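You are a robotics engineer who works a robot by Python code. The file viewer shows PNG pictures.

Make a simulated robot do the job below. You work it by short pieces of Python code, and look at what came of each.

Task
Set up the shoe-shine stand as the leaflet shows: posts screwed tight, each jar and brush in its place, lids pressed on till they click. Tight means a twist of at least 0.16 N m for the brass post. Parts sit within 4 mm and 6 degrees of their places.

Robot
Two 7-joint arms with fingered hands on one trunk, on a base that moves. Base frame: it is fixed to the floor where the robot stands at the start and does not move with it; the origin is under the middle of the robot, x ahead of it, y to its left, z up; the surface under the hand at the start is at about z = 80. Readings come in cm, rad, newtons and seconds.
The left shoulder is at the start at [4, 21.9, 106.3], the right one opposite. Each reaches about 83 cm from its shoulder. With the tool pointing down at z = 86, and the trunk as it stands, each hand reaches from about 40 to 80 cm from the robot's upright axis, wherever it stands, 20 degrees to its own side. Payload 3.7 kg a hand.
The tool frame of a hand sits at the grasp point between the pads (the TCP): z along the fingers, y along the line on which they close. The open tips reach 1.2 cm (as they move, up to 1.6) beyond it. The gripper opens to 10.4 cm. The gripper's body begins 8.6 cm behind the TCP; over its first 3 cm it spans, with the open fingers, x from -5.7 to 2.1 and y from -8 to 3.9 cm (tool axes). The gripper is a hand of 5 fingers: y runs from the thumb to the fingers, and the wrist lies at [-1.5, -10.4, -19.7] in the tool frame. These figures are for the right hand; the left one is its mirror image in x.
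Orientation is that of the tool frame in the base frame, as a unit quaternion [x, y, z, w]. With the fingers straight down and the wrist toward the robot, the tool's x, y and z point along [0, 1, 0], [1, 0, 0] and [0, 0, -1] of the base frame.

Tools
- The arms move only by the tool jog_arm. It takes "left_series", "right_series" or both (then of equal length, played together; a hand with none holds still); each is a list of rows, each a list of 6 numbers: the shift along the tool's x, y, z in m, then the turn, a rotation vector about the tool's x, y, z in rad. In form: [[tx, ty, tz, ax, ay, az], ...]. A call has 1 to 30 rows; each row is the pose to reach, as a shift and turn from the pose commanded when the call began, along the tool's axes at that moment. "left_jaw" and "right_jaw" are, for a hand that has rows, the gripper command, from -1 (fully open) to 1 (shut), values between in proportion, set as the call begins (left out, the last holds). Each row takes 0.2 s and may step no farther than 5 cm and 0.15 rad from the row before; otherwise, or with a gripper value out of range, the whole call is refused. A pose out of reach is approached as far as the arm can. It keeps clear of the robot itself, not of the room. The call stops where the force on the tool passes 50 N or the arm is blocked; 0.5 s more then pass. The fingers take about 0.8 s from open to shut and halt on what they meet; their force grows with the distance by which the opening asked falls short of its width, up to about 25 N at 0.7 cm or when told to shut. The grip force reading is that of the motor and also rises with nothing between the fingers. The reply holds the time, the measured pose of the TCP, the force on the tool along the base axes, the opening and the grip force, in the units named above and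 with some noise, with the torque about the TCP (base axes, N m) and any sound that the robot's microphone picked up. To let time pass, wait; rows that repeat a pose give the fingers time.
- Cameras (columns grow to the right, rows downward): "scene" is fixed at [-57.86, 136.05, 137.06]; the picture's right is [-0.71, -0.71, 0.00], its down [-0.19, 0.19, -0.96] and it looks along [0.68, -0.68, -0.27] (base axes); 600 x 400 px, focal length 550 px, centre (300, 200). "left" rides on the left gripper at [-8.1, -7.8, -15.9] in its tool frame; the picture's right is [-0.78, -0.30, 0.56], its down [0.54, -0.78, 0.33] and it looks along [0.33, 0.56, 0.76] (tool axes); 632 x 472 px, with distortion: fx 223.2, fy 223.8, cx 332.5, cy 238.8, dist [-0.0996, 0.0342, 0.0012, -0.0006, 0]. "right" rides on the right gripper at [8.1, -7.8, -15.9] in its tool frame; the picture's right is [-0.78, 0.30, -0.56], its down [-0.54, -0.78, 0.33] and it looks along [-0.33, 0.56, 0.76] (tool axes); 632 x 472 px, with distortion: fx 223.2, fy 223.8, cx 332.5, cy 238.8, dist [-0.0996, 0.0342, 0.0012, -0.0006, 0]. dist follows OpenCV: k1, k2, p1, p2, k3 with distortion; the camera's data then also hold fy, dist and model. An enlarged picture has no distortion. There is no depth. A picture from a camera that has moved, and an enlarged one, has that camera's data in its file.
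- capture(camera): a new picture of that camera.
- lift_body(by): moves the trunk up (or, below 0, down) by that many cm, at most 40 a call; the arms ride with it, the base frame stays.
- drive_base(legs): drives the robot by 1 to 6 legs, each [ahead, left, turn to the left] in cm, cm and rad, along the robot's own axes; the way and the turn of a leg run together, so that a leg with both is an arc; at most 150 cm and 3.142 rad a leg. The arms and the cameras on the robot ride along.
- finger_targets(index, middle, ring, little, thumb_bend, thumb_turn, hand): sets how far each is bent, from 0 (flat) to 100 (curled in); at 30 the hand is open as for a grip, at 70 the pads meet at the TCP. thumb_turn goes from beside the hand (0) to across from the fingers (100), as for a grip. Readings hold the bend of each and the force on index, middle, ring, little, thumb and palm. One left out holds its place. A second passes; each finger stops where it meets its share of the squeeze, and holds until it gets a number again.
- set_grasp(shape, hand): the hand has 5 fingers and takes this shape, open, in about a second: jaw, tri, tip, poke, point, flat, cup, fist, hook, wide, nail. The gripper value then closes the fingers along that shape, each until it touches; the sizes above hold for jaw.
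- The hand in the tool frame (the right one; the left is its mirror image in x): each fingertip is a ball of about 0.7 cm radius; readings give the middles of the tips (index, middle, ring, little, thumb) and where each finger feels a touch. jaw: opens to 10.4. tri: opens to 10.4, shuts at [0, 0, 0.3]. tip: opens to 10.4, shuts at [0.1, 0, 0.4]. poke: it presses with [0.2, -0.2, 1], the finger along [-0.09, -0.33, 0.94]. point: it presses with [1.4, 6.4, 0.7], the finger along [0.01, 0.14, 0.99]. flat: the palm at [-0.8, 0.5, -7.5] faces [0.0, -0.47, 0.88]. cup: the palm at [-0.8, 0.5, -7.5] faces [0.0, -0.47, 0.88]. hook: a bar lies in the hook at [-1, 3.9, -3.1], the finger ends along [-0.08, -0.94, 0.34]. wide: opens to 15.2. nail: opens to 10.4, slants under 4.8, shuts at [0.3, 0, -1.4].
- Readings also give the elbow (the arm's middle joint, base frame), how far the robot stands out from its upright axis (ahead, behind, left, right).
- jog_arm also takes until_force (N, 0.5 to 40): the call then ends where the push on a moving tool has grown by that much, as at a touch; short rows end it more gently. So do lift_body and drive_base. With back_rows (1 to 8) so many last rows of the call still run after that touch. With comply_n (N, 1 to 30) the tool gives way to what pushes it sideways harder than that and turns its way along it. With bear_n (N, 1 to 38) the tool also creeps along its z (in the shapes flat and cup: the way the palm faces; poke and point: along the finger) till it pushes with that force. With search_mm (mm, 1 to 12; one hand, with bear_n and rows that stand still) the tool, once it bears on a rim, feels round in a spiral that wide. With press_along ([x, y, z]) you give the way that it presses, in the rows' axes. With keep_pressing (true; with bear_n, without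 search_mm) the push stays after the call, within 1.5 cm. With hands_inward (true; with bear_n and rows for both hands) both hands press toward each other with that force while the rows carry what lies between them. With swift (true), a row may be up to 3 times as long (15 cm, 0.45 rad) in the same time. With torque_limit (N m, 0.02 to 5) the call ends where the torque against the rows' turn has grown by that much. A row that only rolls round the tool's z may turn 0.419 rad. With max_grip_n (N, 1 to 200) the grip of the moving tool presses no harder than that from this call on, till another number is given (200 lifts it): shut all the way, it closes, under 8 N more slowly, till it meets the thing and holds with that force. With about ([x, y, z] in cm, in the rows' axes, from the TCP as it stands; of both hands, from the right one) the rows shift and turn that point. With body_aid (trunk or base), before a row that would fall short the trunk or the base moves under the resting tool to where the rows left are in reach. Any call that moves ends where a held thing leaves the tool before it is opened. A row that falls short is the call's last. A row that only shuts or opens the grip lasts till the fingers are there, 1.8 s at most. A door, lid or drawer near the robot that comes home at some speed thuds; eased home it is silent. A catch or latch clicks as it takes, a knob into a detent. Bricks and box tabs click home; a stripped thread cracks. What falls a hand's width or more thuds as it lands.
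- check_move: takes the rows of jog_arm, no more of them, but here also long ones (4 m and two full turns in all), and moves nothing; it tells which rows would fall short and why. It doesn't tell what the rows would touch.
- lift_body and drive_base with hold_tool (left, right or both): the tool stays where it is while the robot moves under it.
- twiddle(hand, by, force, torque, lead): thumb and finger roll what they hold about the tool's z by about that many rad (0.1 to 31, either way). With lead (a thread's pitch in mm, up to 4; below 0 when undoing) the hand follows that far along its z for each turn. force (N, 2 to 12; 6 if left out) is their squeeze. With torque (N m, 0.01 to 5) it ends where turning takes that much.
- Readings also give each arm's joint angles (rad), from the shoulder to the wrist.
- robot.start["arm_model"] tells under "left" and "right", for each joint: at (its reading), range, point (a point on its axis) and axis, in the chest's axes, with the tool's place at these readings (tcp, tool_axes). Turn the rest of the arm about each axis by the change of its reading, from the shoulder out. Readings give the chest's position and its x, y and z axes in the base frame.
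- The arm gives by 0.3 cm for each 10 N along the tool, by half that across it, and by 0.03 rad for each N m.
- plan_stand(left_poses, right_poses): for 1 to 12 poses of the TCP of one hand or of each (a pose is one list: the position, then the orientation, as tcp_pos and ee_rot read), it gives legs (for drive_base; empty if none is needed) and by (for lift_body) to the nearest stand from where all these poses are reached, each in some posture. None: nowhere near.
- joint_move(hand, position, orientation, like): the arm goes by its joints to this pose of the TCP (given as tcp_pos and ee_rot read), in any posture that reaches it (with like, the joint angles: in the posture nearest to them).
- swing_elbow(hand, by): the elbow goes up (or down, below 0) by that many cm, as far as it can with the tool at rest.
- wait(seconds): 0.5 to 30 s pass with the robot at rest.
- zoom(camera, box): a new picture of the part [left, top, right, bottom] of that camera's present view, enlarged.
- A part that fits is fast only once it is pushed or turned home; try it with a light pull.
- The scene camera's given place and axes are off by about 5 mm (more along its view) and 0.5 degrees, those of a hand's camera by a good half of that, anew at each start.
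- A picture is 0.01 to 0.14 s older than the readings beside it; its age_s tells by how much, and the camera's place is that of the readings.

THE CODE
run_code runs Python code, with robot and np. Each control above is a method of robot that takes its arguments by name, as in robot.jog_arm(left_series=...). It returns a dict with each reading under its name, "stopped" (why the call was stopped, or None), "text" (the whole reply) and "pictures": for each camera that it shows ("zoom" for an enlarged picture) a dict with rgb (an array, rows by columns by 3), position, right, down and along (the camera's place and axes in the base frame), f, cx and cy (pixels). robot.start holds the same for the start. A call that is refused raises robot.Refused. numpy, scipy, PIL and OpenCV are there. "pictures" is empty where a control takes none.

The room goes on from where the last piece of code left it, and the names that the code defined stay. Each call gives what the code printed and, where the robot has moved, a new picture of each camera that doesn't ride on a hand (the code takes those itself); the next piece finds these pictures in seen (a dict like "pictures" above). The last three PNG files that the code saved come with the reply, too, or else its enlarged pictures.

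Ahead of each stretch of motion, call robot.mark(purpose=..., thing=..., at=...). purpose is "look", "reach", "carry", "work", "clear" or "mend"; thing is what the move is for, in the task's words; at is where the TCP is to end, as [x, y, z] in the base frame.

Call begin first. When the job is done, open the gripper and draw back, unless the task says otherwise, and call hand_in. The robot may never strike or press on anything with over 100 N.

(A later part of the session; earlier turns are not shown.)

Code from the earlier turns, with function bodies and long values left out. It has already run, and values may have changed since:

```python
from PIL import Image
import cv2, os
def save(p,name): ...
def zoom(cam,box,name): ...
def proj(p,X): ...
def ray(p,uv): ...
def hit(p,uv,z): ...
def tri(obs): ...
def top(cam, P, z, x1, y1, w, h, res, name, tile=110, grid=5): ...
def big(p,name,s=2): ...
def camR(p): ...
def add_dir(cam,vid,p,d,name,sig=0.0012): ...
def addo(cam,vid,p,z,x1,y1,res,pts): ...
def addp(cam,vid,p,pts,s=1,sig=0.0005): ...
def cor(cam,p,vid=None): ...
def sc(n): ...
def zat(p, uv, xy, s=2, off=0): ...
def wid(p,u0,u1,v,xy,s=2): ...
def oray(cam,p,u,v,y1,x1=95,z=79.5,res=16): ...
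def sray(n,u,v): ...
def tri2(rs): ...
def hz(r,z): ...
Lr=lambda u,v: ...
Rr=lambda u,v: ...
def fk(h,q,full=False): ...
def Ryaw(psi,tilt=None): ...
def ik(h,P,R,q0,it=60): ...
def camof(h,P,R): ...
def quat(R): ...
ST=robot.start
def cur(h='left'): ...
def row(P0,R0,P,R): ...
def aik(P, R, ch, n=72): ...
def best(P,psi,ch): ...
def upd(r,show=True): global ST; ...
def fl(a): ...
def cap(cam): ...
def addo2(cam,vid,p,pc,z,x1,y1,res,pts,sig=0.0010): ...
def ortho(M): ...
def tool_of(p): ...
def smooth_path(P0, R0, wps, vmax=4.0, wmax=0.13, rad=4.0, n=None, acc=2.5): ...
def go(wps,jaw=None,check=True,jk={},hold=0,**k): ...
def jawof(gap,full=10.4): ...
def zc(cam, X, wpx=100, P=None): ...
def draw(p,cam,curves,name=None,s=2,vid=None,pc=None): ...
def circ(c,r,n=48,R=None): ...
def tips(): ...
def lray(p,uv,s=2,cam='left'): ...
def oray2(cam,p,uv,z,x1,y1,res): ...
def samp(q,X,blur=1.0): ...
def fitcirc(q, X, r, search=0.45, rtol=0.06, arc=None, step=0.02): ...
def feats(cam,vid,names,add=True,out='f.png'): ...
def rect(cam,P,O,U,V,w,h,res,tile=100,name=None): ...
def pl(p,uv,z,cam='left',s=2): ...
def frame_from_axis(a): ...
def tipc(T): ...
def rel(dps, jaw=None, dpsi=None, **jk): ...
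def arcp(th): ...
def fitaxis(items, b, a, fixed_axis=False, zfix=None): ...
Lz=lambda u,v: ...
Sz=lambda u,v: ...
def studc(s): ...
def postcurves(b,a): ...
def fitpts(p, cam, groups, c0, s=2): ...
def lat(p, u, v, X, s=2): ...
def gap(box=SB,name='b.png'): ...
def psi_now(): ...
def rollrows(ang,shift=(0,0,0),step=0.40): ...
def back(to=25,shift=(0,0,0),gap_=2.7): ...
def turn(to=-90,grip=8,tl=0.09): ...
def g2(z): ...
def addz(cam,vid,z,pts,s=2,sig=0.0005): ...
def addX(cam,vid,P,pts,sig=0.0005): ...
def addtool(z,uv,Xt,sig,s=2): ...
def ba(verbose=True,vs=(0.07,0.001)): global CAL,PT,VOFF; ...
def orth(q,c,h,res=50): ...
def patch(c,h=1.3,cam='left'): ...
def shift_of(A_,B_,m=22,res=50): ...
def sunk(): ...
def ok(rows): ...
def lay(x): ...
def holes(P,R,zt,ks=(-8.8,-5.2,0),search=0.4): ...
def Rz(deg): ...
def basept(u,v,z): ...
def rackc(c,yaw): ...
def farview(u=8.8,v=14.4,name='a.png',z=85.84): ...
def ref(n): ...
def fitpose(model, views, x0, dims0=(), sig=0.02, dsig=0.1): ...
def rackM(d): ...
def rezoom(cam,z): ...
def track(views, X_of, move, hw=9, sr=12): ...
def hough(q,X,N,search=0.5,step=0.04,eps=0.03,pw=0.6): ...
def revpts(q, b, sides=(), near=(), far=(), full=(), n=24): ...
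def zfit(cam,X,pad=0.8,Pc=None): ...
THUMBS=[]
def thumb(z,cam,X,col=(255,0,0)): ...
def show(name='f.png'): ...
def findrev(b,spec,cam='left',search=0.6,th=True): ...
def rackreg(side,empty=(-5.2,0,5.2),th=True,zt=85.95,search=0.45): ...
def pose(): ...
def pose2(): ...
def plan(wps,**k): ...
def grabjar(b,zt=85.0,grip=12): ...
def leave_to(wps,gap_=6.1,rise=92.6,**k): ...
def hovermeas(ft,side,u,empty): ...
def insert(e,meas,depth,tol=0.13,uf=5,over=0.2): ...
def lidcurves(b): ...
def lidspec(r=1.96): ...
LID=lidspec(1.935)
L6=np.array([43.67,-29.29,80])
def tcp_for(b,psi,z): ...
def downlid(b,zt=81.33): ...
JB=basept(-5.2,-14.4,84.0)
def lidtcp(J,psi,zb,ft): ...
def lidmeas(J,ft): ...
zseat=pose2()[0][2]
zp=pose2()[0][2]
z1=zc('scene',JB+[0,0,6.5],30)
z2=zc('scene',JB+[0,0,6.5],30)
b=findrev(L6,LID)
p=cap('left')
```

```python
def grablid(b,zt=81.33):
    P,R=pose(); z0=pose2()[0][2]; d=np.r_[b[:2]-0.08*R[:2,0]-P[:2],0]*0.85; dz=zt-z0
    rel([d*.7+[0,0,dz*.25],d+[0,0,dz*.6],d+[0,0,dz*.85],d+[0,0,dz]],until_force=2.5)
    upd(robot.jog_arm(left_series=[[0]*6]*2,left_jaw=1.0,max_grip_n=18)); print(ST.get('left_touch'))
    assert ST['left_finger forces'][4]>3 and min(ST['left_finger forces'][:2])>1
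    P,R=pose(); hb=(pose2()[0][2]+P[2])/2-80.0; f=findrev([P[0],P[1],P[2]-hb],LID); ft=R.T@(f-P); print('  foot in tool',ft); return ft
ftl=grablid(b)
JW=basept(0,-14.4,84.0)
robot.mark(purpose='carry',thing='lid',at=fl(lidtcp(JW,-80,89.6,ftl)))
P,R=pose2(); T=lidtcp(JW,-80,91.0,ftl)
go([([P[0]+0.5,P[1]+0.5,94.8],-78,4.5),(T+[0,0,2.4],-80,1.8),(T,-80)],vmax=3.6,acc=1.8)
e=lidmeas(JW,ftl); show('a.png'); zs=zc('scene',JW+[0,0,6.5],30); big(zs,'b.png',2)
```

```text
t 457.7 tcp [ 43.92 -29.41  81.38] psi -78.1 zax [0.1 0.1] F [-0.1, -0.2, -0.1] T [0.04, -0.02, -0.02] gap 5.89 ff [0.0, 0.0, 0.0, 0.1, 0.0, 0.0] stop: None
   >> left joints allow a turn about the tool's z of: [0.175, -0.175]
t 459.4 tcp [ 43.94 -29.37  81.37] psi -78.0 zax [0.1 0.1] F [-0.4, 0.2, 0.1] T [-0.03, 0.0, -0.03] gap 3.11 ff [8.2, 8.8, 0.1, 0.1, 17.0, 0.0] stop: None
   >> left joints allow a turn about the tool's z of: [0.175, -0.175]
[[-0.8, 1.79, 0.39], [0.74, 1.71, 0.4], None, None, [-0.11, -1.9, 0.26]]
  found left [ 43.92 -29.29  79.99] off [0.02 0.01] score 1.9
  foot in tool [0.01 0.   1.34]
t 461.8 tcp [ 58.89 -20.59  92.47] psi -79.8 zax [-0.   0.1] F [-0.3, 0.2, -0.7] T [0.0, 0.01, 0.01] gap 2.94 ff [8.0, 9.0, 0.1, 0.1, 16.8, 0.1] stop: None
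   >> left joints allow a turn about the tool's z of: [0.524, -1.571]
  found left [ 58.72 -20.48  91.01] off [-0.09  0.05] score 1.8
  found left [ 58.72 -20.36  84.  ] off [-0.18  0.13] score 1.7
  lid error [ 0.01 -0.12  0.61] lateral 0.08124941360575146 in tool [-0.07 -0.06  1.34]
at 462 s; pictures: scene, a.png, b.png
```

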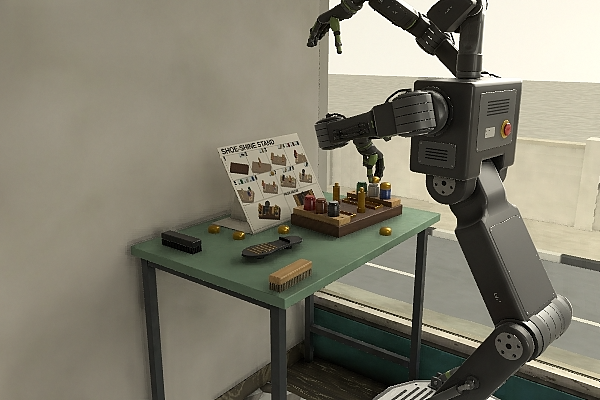

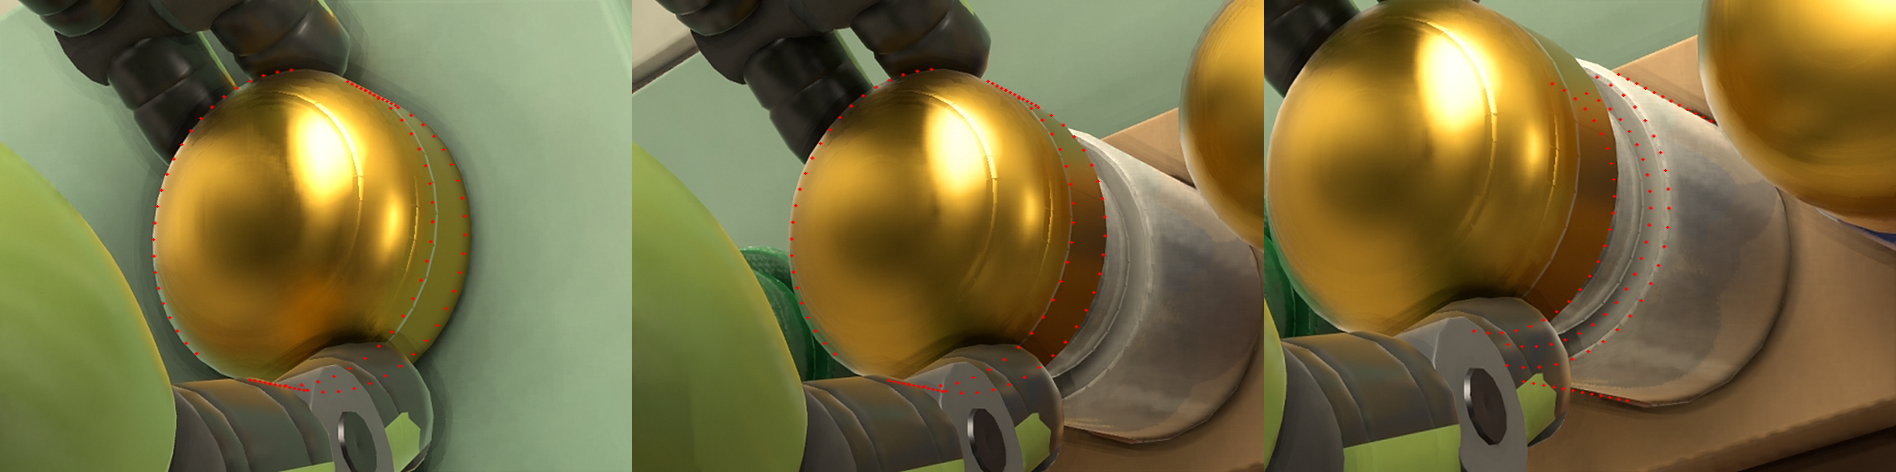

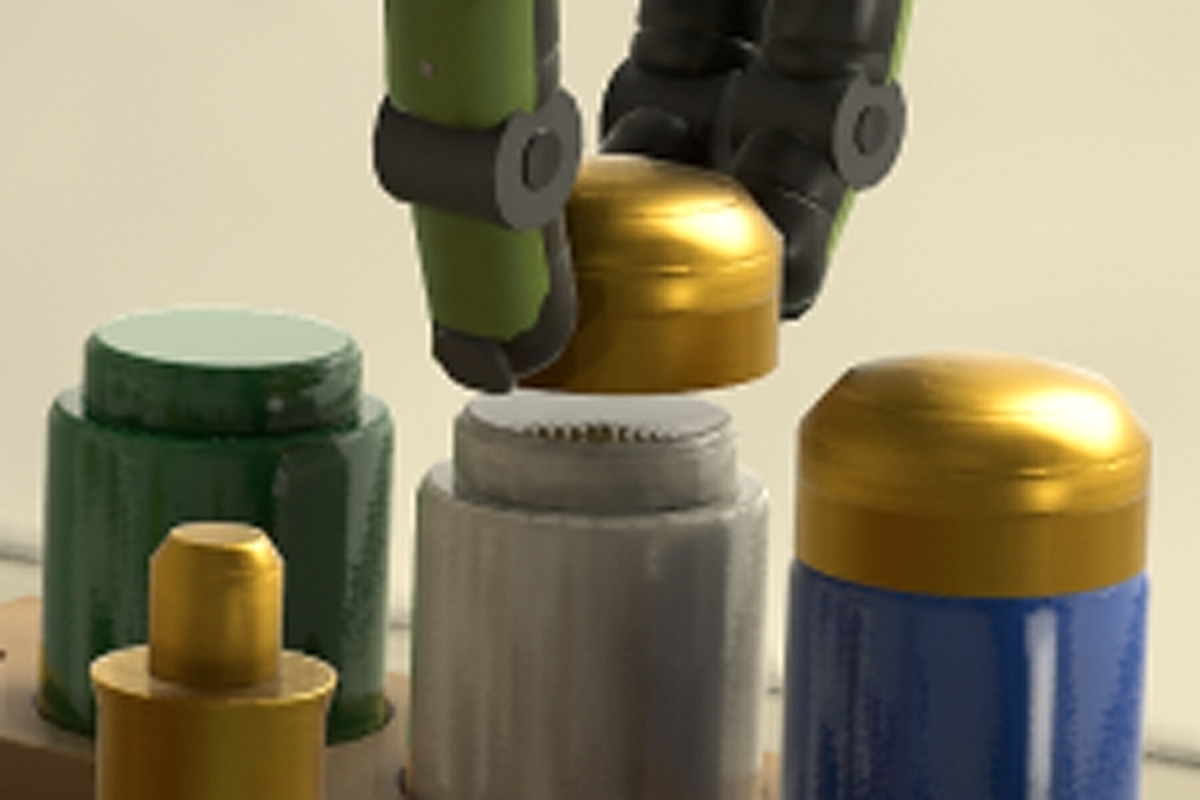

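```python
def unroll(J,name='a.png',gain=None):
    Pc=cap('left'); v=cor('left',Pc)['position']-J; u=v[:2]/np.linalg.norm(v[:2])
    zl=zc('left',J+np.r_[1.2*u,5.6],72); q=cor('left',zl); a0=np.arctan2(v[1],v[0])
    rr=np.arange(1.2,2.3,0.01); aa=a0+np.linspace(-1.3,1.7,150)
    X=J+np.stack([rr[:,None]*np.cos(aa),rr[:,None]*np.sin(aa),5.6+0*rr[:,None]*aa],-1)
    im=samp(q,X,0.5); g=gain or 200/np.percentile(im[30:80,40:100].max(-1),95); im=np.clip(im*g,0,255).astype(np.uint8); im=cv2.resize(im,None,fx=6,fy=5,interpolation=cv2.INTER_CUBIC)
    for r in np.arange(1.2,2.3,0.1): v_=int((r-1.2)*500+2); cv2.line(im,(0,v_),(30,v_),(255,255,0),1); cv2.putText(im,'%.1f'%r,(32,v_+4),0,0.45,(255,255,0),1)
    for r in (1.61,1.85):
        for x in range(100,900,50): cv2.circle(im,(x,int((r-1.2)*500+2)),2,(255,0,0),-1)
    if name: Image.fromarray(im).save(name)
    print('toward camera',u); return im
im=unroll(np.array([58.80,-20.46,84.0]))
```

```text
toward camera [-0.83  0.55]
at 462 s; pictures: a.png
```

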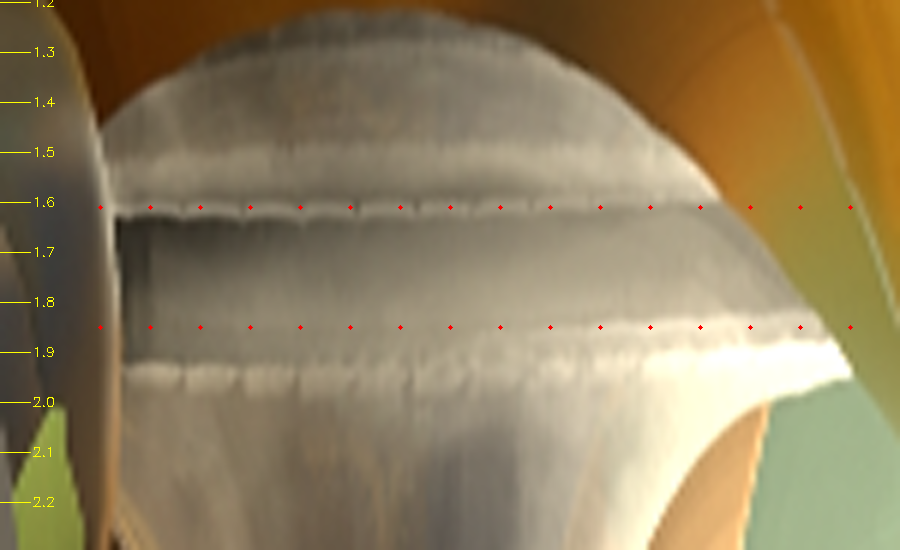

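```python
def presslid(e,J):
    robot.mark(purpose='work',thing='lid',at=fl(pose2()[0]-e-[0,0,0.7]))
    z0=pose2()[0][2]; d=np.r_[-e[:2],0]*0.85; h=e[2]
    zz=[max(h-0.3,0.1),h,h+0.25,h+0.5,h+0.7,h+0.9,h+1.1]
    r=rel([d*(0.8 if i==0 else 1)+[0,0,-z] for i,z in enumerate(zz)],until_force=7)
    gone=z0-pose2()[0][2]; sn='snap' in r['text']; print('  gone %.2f past the neck top, snap'%(gone-h),sn); return sn,gone-h
def pulllid(J):
    z1=zc('scene',J+[0,0,5.5],30); l1=zc('left',J+[0,0,5],90); zs_=pose2()[0][2]; up=0.32+max(0,ST['left_contact_force'][2])*0.07
    rel([[0,0,up*.5],[0,0,up]]); dz=pose2()[0][2]-zs_; print('  lifted',dz)
    z2=zc('scene',J+[0,0,5.5],30); l2=zc('left',J+[0,0,5],90)
    a=np.hstack([np.asarray(z['rgb'])[:,100:500] for z in (z1,z2)]); b=cv2.resize(np.hstack([np.asarray(z['rgb']) for z in (l1,l2)]),(1070,400))
    Image.fromarray(np.hstack([a,b])).save('c.png'); return dz
sn,g=presslid(np.array([-0.08,-0.02,0.61]),JW)
if sn: dz=pulllid(JW)
```

```text
t 463.6 tcp [ 58.85 -20.53  90.89] psi -79.8 zax [0.1 0.1] F [1.3, 0.2, 2.8] T [-0.02, 0.0, 0.0] gap 2.99 ff [8.1, 9.5, 0.0, 0.0, 17.6, 0.0] stop: None
   >> left joints allow a turn about the tool's z of: [0.524, -1.571] | heard: snap
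  gone 0.86 past the neck top, snap True
t 464.3 tcp [ 58.99 -20.56  91.19] psi -79.8 zax [-0.   0.2] F [0.3, -0.4, -1.1] T [-0.02, 0.0, 0.01] gap 2.99 ff [8.4, 8.8, 0.0, 0.1, 17.2, 0.0] stop: None
   >> left joints allow a turn about the tool's z of: [0.524, -1.571]
  lifted 0.22731068237456498
at 464 s; pictures: scene, c.png
```

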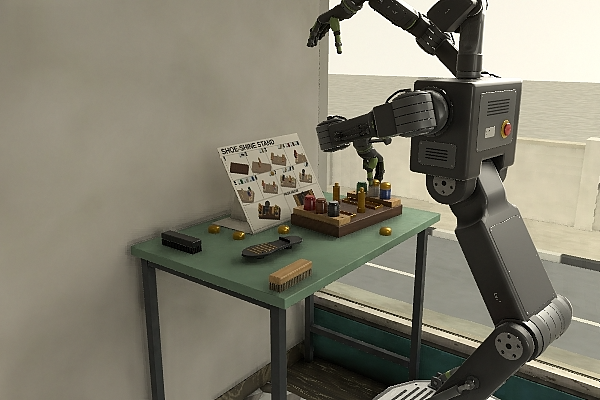

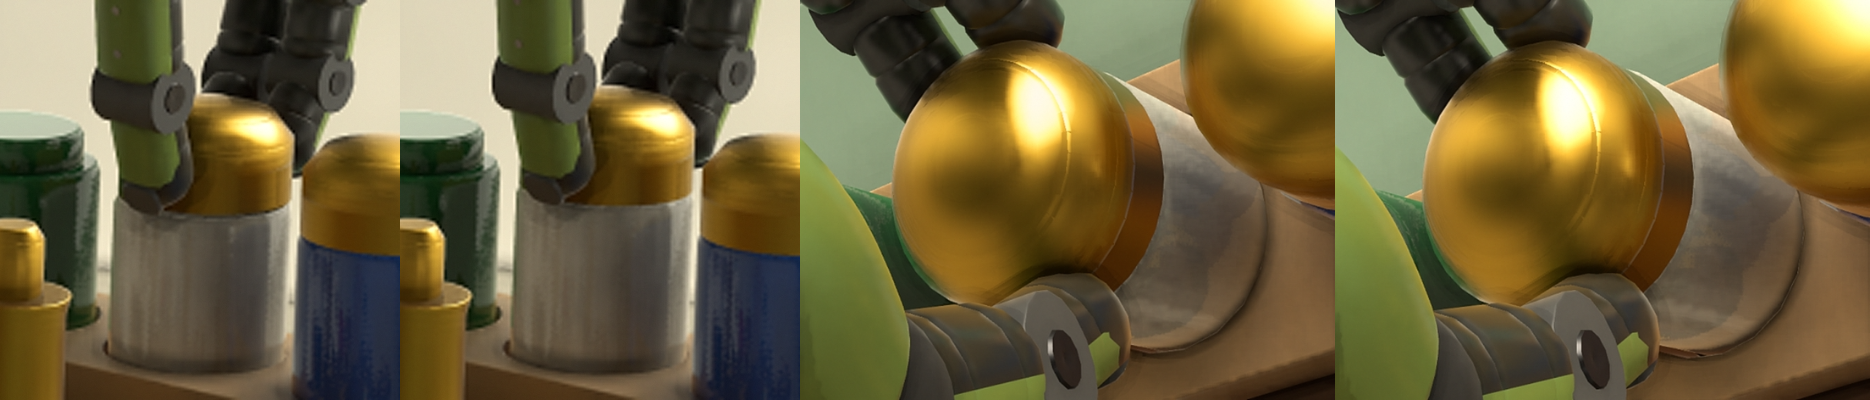

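```python
def setdown(dz): return rel([[0,0,-dz*.6],[0,0,-dz-0.05]],until_force=4)
setdown(dz); THUMBS.clear()
L4=np.array([40.5,-3.0,80])
robot.mark(purpose='reach',thing='lid',at=fl(tcp_for(L4,-80,81.3)))
leave_to([(tcp_for(L4,-80,95.0)+[0.4,-0.4,0],-80,4.5),(tcp_for(L4,-80,84.0),-80)],gap_=5.9,rise=94.4)
b=findrev(L4,LID); 
p=cap('left'); big(p,'a.png',2); show('b.png')
```

```text
t 465.1 tcp [ 58.97 -20.5   90.99] psi -79.8 zax [0.1 0.2] F [-0.6, 0.3, -0.3] T [0.01, 0.0, -0.01] gap 2.99 ff [8.3, 8.8, 0.0, 0.0, 17.3, 0.0] stop: None
   >> left joints allow a turn about the tool's z of: [0.524, -1.571]
t 469.6 tcp [40.38 -3.39 84.13] psi -80.1 zax [-0.2 -0.2] F [0.3, 0.0, -0.1] T [-0.03, 0.0, 0.01] gap 5.91 ff [0.0, 0.0, 0.0, 0.1, 0.1, 0.1] stop: None
   >> left joints allow a turn about the tool's z of: [3.491, -1.92]
  found left [40.48 -3.01 80.  ] off [-0.02 -0.01] score 2.4
at 470 s; pictures: scene, a.png, b.png
```

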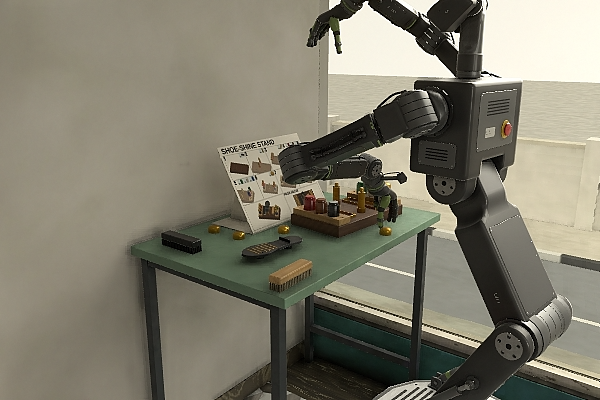

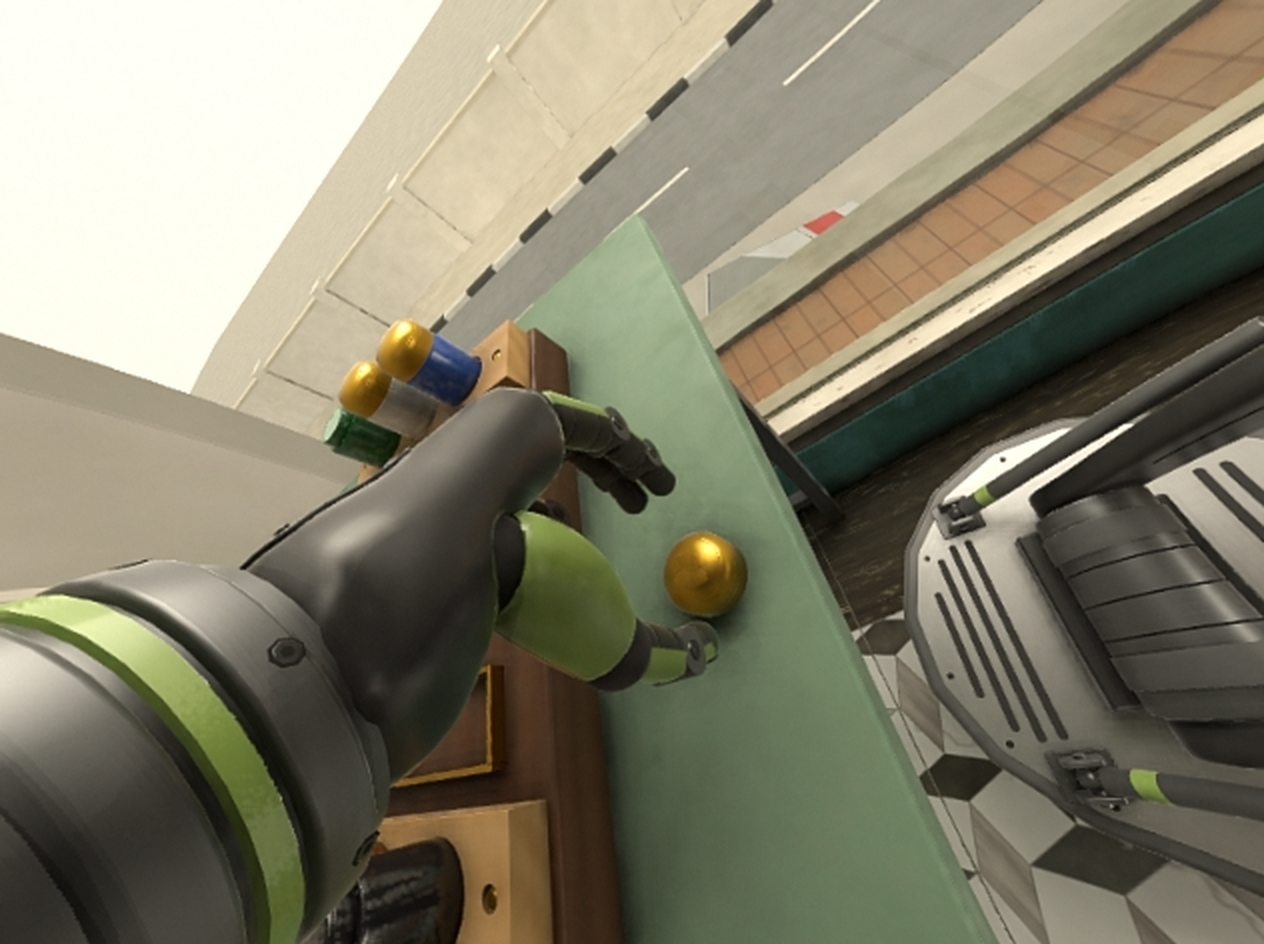

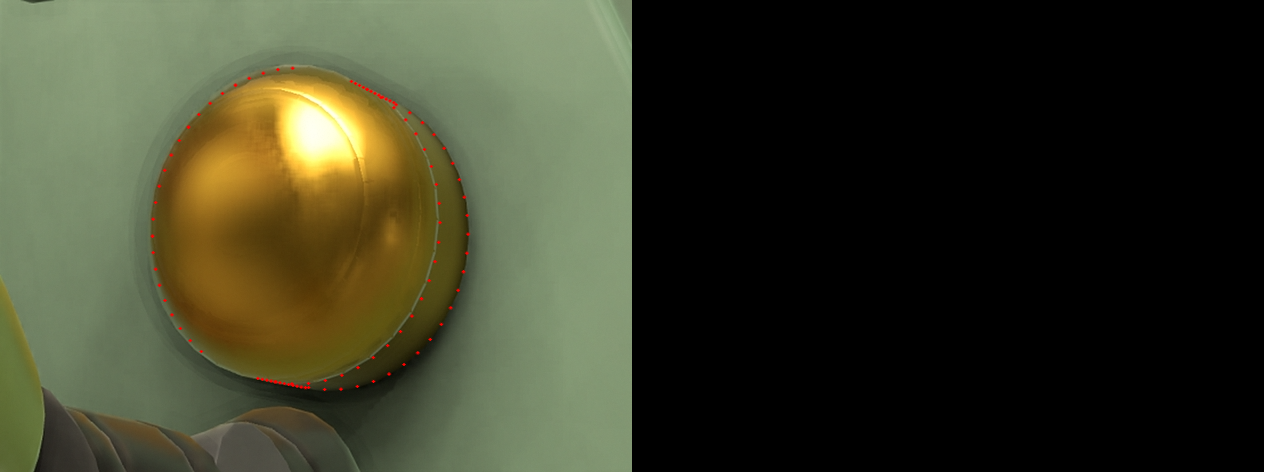

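```python
ftl=grablid(b)
JG=basept(5.2,-14.4,84.0)
robot.mark(purpose='carry',thing='lid',at=fl(lidtcp(JG,-70,89.6,ftl)))
P,R=pose2(); T=lidtcp(JG,-70,91.05,ftl)
go([([P[0],P[1],96.0],-79,4.5),(T+[0,0,3.2],-70,2.4),(T,-70)],vmax=3.9,acc=1.8)
JARN=dict(sides=[(2.4,5.2,2.0)],near=[(5.6,1.62),(5.6,1.62),(5.6,1.85),(5.6,1.93)])
e=lidmeas(JG,ftl); show('a.png'); zs=zc('scene',JG+[0,0,6.5],30); big(zs,'b.png',2)
P,R=pose(); fL=findrev(P+R@ftl,LID,search=0.25,th=False); im=unroll(np.r_[(fL-e)[:2],84.0],'c.png')
```

```text
t 471.3 tcp [40.36 -3.05 81.29] psi -80.1 zax [-0.2 -0.2] F [-0.7, 0.0, 0.1] T [-0.02, 0.0, 0.02] gap 5.91 ff [0.0, 0.0, 0.1, 0.0, 0.0, 0.1] stop: None
   >> left joints allow a turn about the tool's z of: [3.665, -1.92]
t 473.0 tcp [40.35 -3.04 81.29] psi -80.1 zax [-0.2 -0.2] F [-0.3, 0.0, 0.5] T [0.0, 0.02, 0.03] gap 3.17 ff [7.0, 7.0, 0.0, 0.0, 13.8, 0.0] stop: None
   >> left joints allow a turn about the tool's z of: [3.665, -1.92]
[[-0.82, 1.57, 0.39], [0.74, 1.69, 0.35], None, None, [0.02, -2.07, 0.33]]
  found left [40.58 -3.08 80.04] off [0.18 0.07] score 2.1
  foot in tool [ 0.19 -0.05  1.42]
t 476.8 tcp [ 63.89 -20.36  92.27] psi -70.1 zax [0.1 0.2] F [-0.5, 0.0, 0.4] T [0.02, 0.0, -0.03] gap 2.98 ff [7.8, 7.8, 0.0, 0.0, 15.4, 0.0] stop: None
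   >> left joints allow a turn about the tool's z of: [0.349, -1.222]
  found left [ 63.89 -20.34  91.01] off [ 0.01 -0.01] score 1.6
  found left [ 64.23 -20.47  84.  ] off [ 0.14 -0.11] score 1.6
  lid error [-0.33  0.13  0.61] lateral 0.14183692773002485 in tool [ 0.19 -0.03  1.42]
  found left [ 63.89 -20.34  91.01] off [ 0.01 -0.01] score 1.6
toward camera [-0.92  0.39]
at 477 s; pictures: scene, a.png, b.png, c.png
```

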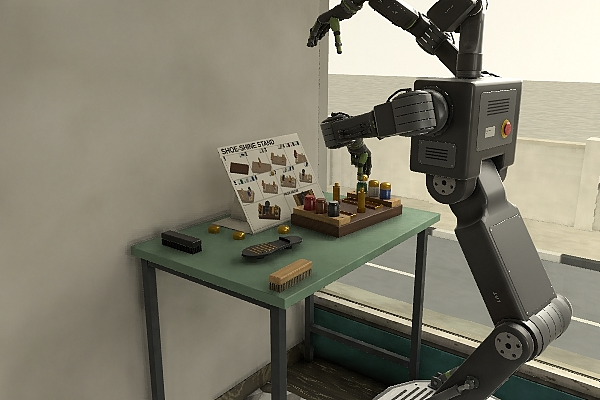

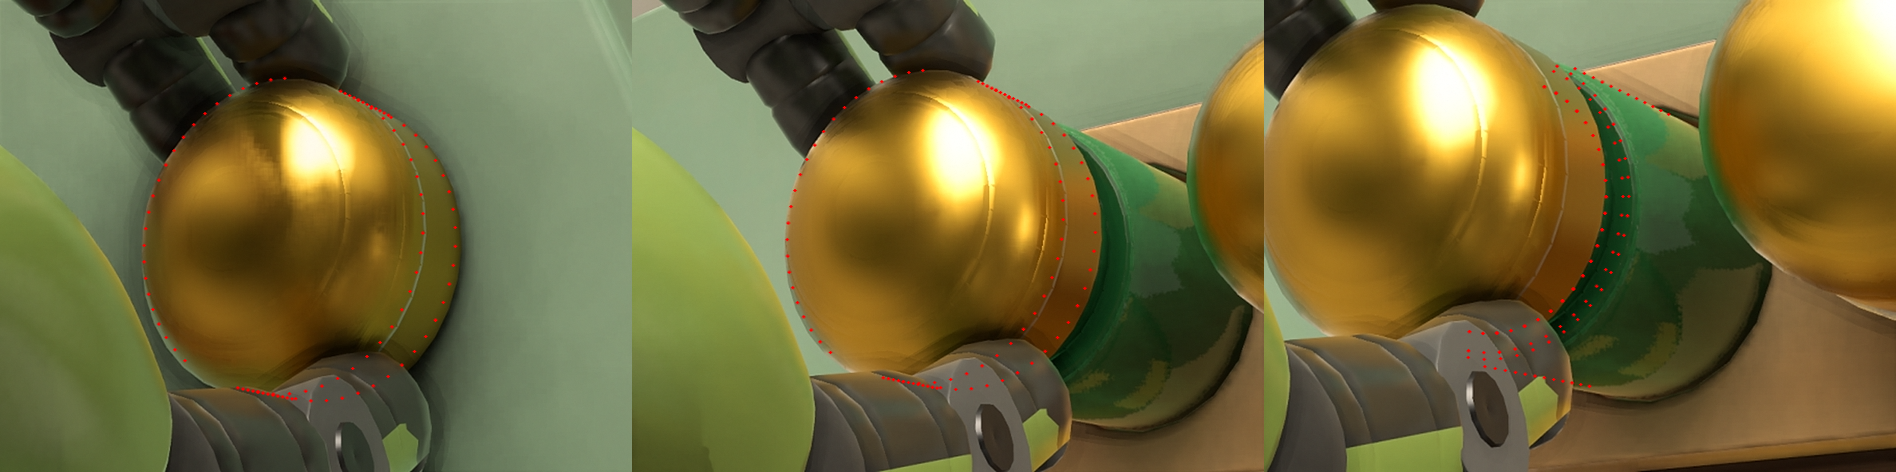

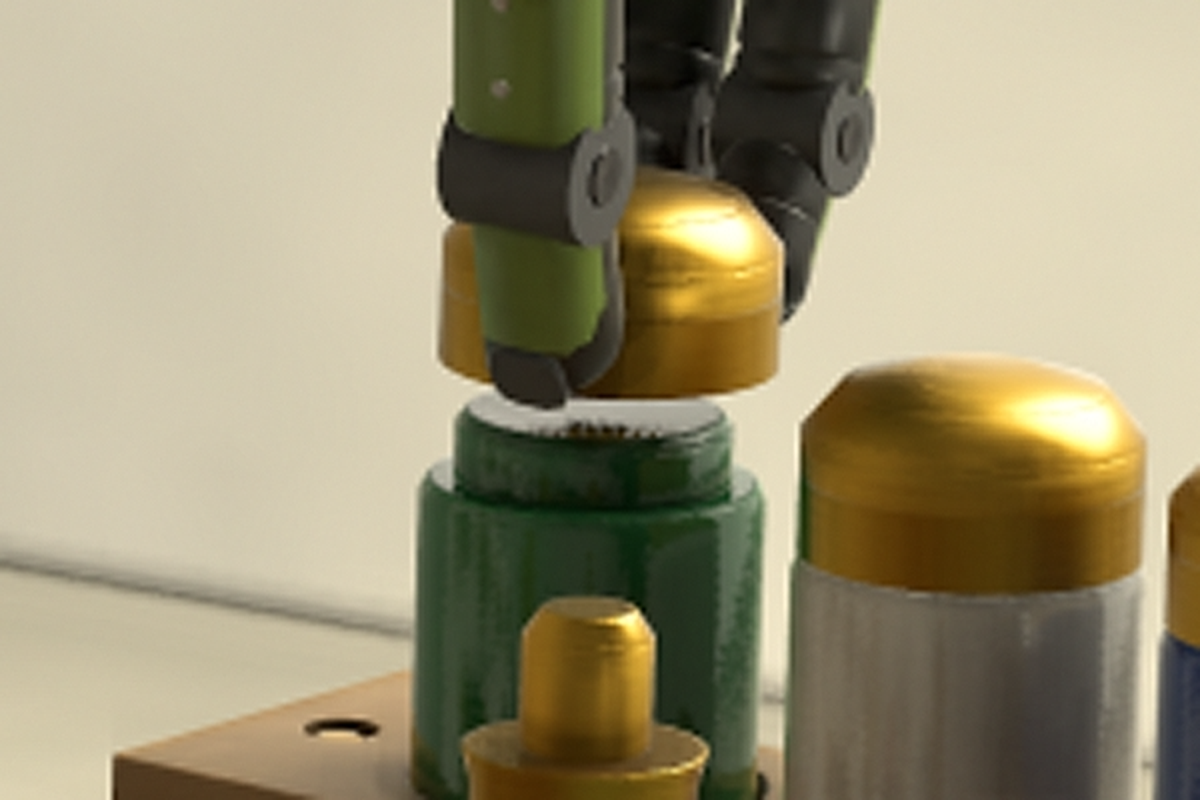

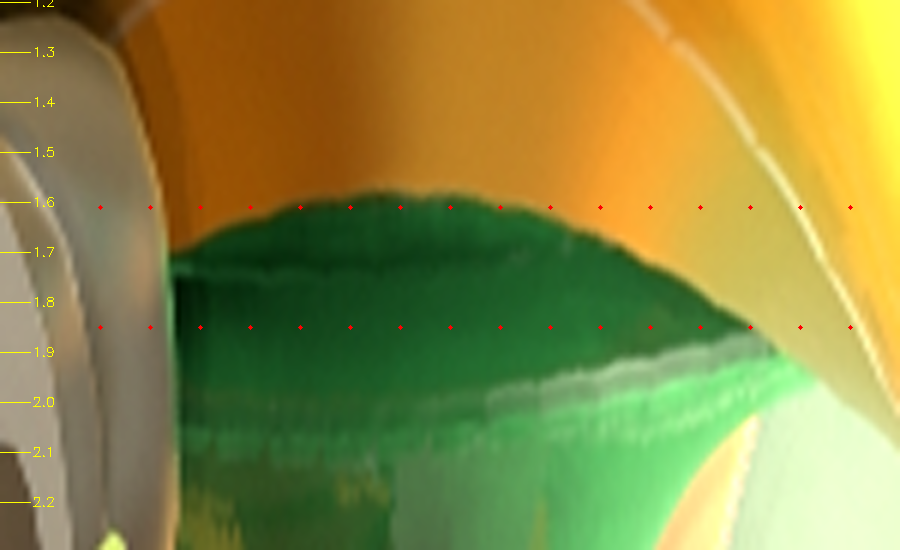

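```python
sn,g=presslid(np.array([-0.29,0.08,0.72]),JG)
if sn: dz=pulllid(JG)
else: zs=zc('scene',JG+[0,0,6.5],30); big(zs,'b.png',2)
```

```text
t 479.0 tcp [ 64.18 -20.56  90.81] psi -70.1 zax [0.1 0.2] F [-0.5, -0.2, 2.2] T [-0.06, 0.02, 0.0] gap 2.86 ff [9.8, 8.3, 0.0, 0.0, 17.1, 0.0] stop: stopped in row 7 (left hand): the force on the tool changed by as much as was asked; the commanded pose now lies on the row's line, as far along as the tool got
   >> left joints allow a turn about the tool's z of: [0.349, -1.222] | heard: snap | stopped in row 7 (left hand): the force on the tool changed by as much as was asked; the commanded pose now lies on the row's line, as far along as the tool got
  gone 0.79 past the neck top, snap True
t 479.7 tcp [ 64.07 -20.44  91.21] psi -70.1 zax [0.1 0.2] F [0.5, 0.3, -0.8] T [0.02, 0.02, -0.02] gap 2.86 ff [9.8, 8.3, 0.0, 0.0, 16.6, 0.0] stop: None
   >> left joints allow a turn about the tool's z of: [0.349, -1.222]
  lifted 0.3393700831365152
at 480 s; pictures: scene, c.png
```

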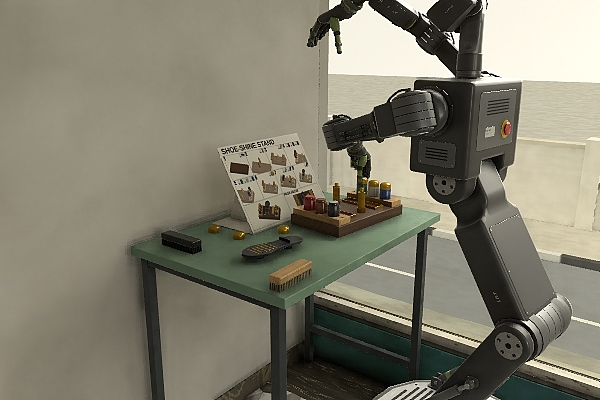

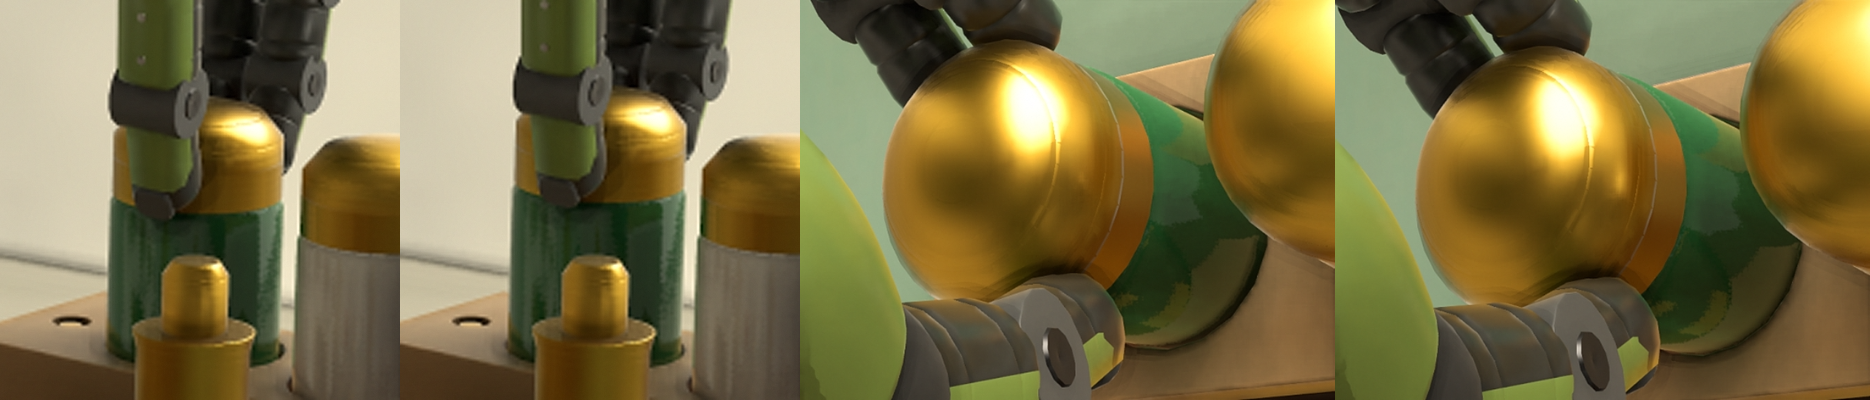

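```python
setdown(dz); THUMBS.clear()
im=top('right',cap('right'),80.5,92,62,62,44,18,'a.png')
chB=np.array([18.7,20.0,122.0])
for nm,P,ps in [('l3',[65,18.75,81.3],[-30,-45,-60,-75]),('l2',[70.8,32.75,81.3],[20,10,-10,-30,-50]),('l1',[81.4,34.4,81.3],[10,-5,-20,-40]),('far',basept(5.2,14.4,90.9),[-30,-45,-60,-75,-87]),('mid',basept(0,14.4,90.9),[-30,-45,-60,-75,-87]),('near',basept(-5.2,14.4,90.9),[-30,-45,-60,-75,-87]),('bb',[76.1,50.5,82.6],[-81]),('bbp',basept(0,7.8,86.6),[-88.6])]:
    for c in (chB,chB+[1.5,1.5,-4],chB+[0,0,-6]): print(nm,c,[(p_,round(float(best(np.array(P,float),p_,c)[0]),2)) for p_ in ps])
```

```text
t 480.6 tcp [ 64.15 -20.61  90.93] psi -70.1 zax [0.1 0.2] F [-0.2, 0.9, 0.7] T [0.01, 0.03, -0.01] gap 2.86 ff [9.7, 8.2, 0.0, 0.0, 16.9, 0.0] stop: None
   >> left joints allow a turn about the tool's z of: [0.349, -1.222]
l3 [ 18.7  20.  122. ] [(-30, 0.82), (-45, 0.85), (-60, 0.86), (-75, 0.84)]
l3 [ 20.2  21.5 118. ] [(-30, 0.8), (-45, 0.85), (-60, 0.86), (-75, 0.85)]
l3 [ 18.7  20.  116. ] [(-30, 0.8), (-45, 0.84), (-60, 0.9), (-75, 0.88)]
l2 [ 18.7  20.  122. ] [(20, 0.73), (10, 0.83), (-10, 0.95), (-30, 1.0), (-50, 1.11)]
l2 [ 20.2  21.5 118. ] [(20, 0.67), (10, 0.74), (-10, 0.81), (-30, 0.87), (-50, 0.97)]
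l2 [ 18.7  20.  116. ] [(20, 0.66), (10, 0.75), (-10, 0.83), (-30, 0.89), (-50, 1.01)]
l1 [ 18.7  20.  122. ] [(10, 0.81), (-5, 0.81), (-20, 0.77), (-40, 0.61)]
l1 [ 20.2  21.5 118. ] [(10, 0.85), (-5, 0.91), (-20, 0.94), (-40, 0.82)]
l1 [ 18.7  20.  116. ] [(10, 0.87), (-5, 0.92), (-20, 0.9), (-40, 0.76)]
far [ 18.7  20.  122. ] [(-30, 0.54), (-45, 0.59), (-60, 0.62), (-75, 0.62), (-87, 0.59)]
far [ 20.2  21.5 118. ] [(-30, 0.5), (-45, 0.56), (-60, 0.59), (-75, 0.59), (-87, 0.58)]
far [ 18.7  20.  116. ] [(-30, 0.54), (-45, 0.6), (-60, 0.63), (-75, 0.63), (-87, 0.61)]
mid [ 18.7  20.  122. ] [(-30, 0.54), (-45, 0.6), (-60, 0.64), (-75, 0.65), (-87, 0.64)]
mid [ 20.2  21.5 118. ] [(-30, 0.48), (-45, 0.55), (-60, 0.6), (-75, 0.62), (-87, 0.61)]
mid [ 18.7  20.  116. ] [(-30, 0.53), (-45, 0.6), (-60, 0.64), (-75, 0.66), (-87, 0.65)]
near [ 18.7  20.  122. ] [(-30, 0.51), (-45, 0.58), (-60, 0.64), (-75, 0.66), (-87, 0.66)]
near [ 20.2  21.5 118. ] [(-30, 0.43), (-45, 0.52), (-60, 0.58), (-75, 0.61), (-87, 0.62)]
near [ 18.7  20.  116. ] [(-30, 0.49), (-45, 0.57), (-60, 0.6), (-75, 0.66), (-87, 0.66)]
bb [ 18.7  20.  122. ] [(-81, 0.15)]
bb [ 20.2  21.5 118. ] [(-81, 0.52)]
bb [ 18.7  20.  116. ] [(-81, 0.38)]
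bbp [ 18.7  20.  122. ] [(-88.6, 0.42)]
bbp [ 20.2  21.5 118. ] [(-88.6, 0.39)]
bbp [ 18.7  20.  116. ] [(-88.6, 0.43)]
at 481 s; pictures: scene, a.png
```

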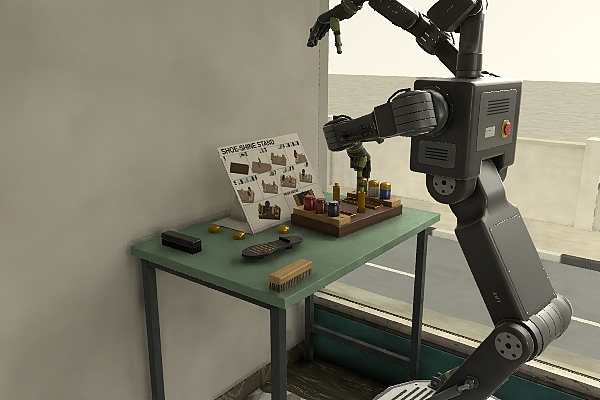

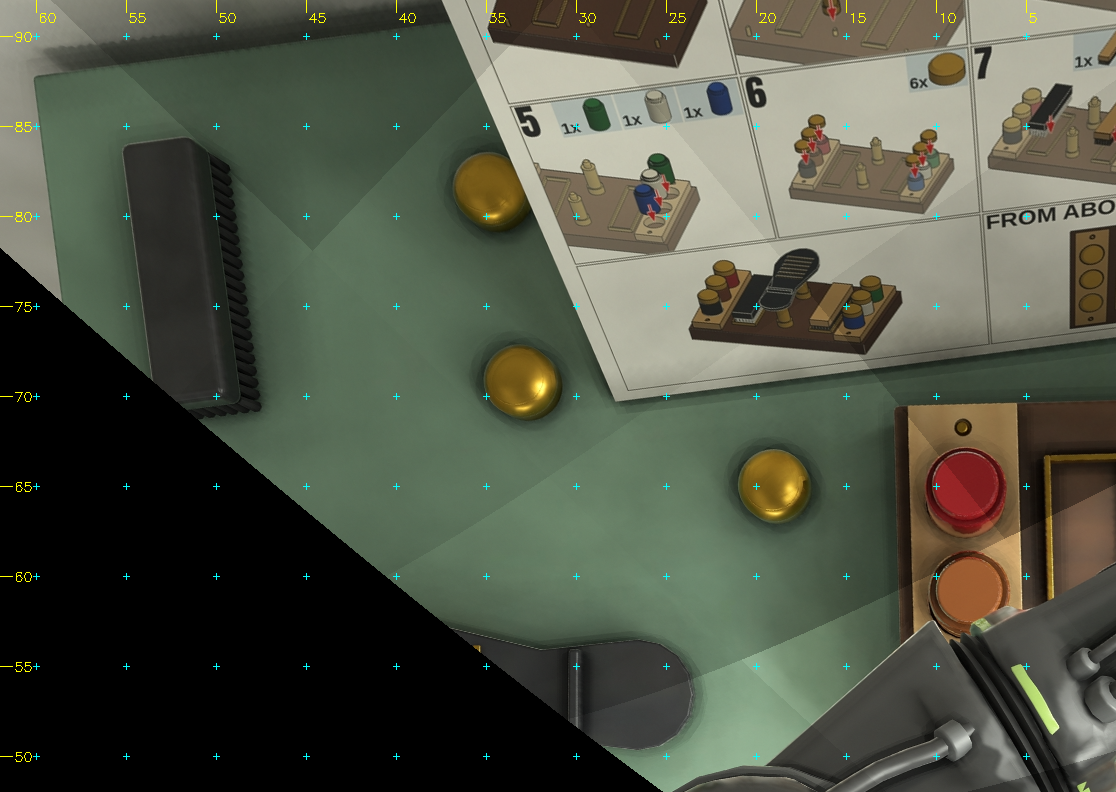

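```python
L3=np.array([65.0,18.75,80]); L2=np.array([70.8,32.75,80]); L1=np.array([81.4,34.4,80])
robot.mark(purpose='reach',thing='lid',at=fl(tcp_for(L3,-35,81.3)))
leave_to([(np.array([57.6,-1.2,96.0]),-38)],gap_=5.9,rise=95.0)
r=upd(robot.drive_base(legs=[[6.9,20.3,0.0]])); print(r['robot x, y, heading'],r['chest position'])
b=findrev(L3,LID,search=0.8); show('b.png')
p=cap('left'); big(p,'a.png',2)
```

```text
t 484.6 tcp [57.59 -0.89 95.91] psi -37.9 zax [-0.1 -0.2] F [0.3, 0.0, -0.4] T [-0.01, 0.0, -0.01] gap 5.95 ff [0.0, 0.0, 0.0, 0.1, 0.0, 0.1] stop: None
   >> left joints allow a turn about the tool's z of: [3.316, -2.443]
t 486.9 tcp [64.2  19.63 95.98] psi -37.9 zax [-0.1 -0.2] F [-0.6, 0.9, 0.0] T [0.06, -0.01, 0.02] gap 5.95 ff [0.0, 0.0, 0.0, 0.1, 0.0, 0.0] stop: None
[18.34, 20.62, 0.001] [19.02, 20.67, 122.39]
  found left [64.78 18.96 80.  ] off [-0.22  0.21] score 3.3
at 487 s; pictures: scene, b.png, a.png
```

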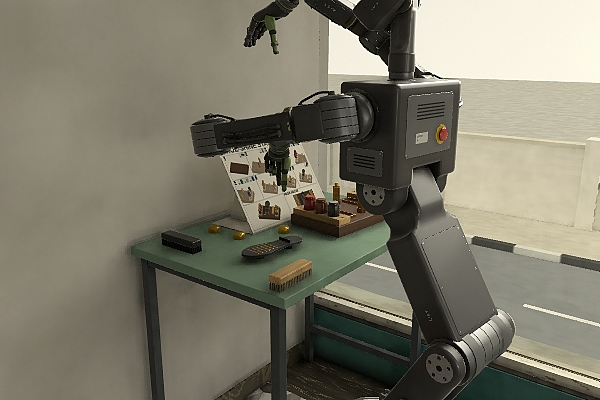

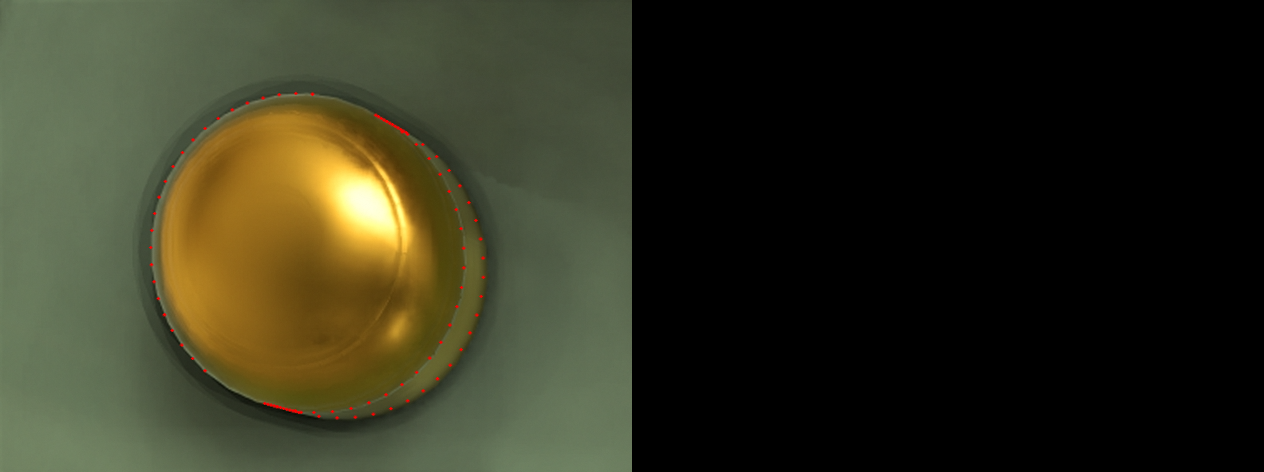

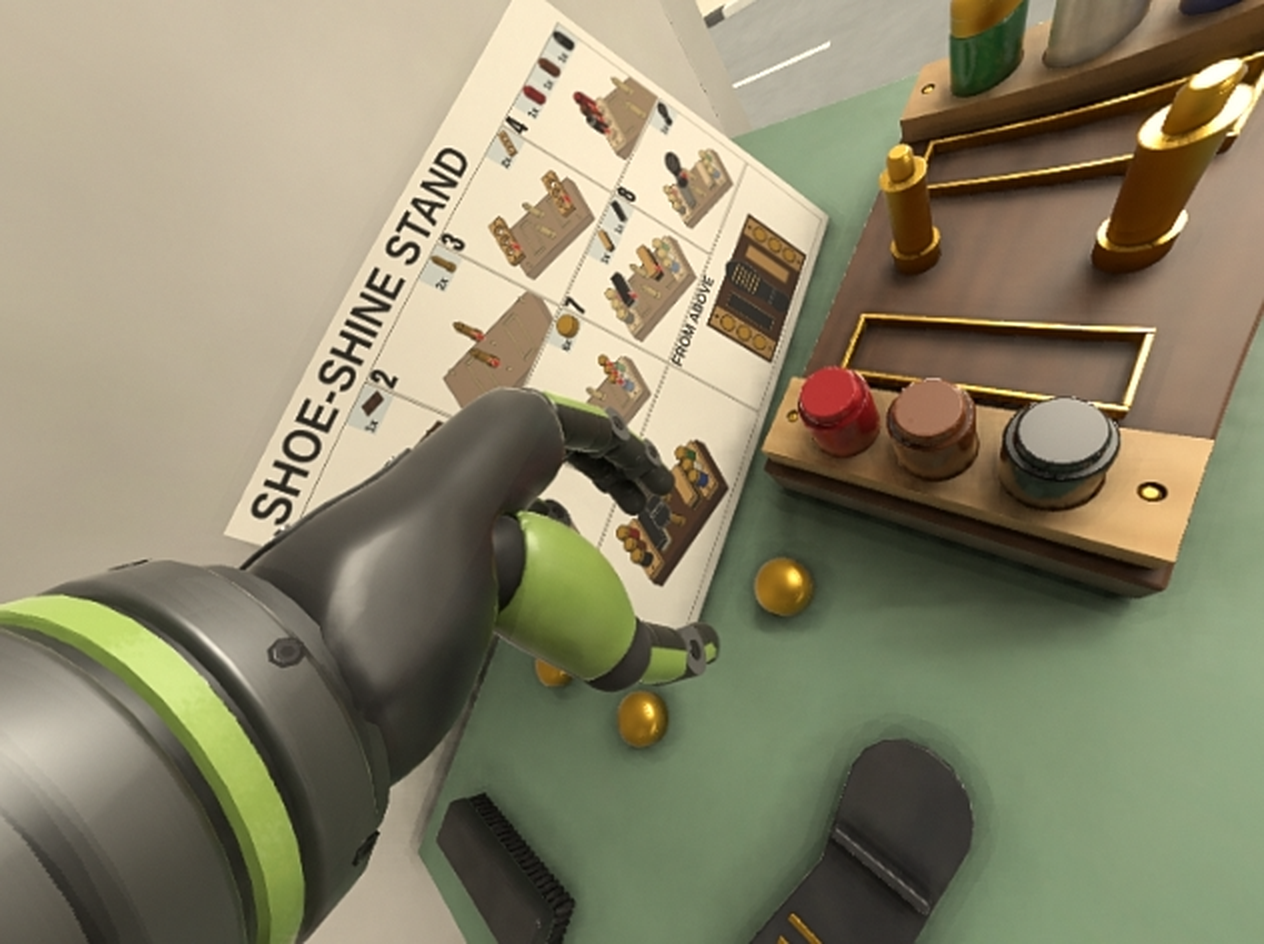

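```python
L3=b.copy(); JL={}
for nm,u in (('near',-5.2),('mid',0),('far',5.2)):
    J=basept(u,14.4,84.0); JL[nm]=findrev(J,dict(full=[(6.4,1.47)],near=[(5.6,1.62)],sides=[(2.4,5.2,2.0)]),search=0.5)
L2=findrev(L2,LID,search=0.8); show('a.png')
z=robot.zoom(camera='left',box=[335,100,415,185])['pictures']['zoom']; big(z,'b.png',2)
z=robot.zoom(camera='left',box=[290,205,390,300])['pictures']['zoom']; big(z,'c.png',2)
VB=dict(p=cap('left'),bb=zc('left',[76.1,50.5,83],110),fr=zc('left',[53.6,28,82],150))
```

```text
found left [53.04  8.05 84.  ] off [ 0.07 -0.12] score 2.1
  found left [58.24  8.21 84.  ] off [ 0.07 -0.09] score 2.2
  found left [63.27  8.4  84.  ] off [-0.1  -0.04] score 2.1
  found left [70.5  32.88 80.  ] off [-0.3   0.13] score 2.8
at 487 s; pictures: a.png, b.png, c.png
```

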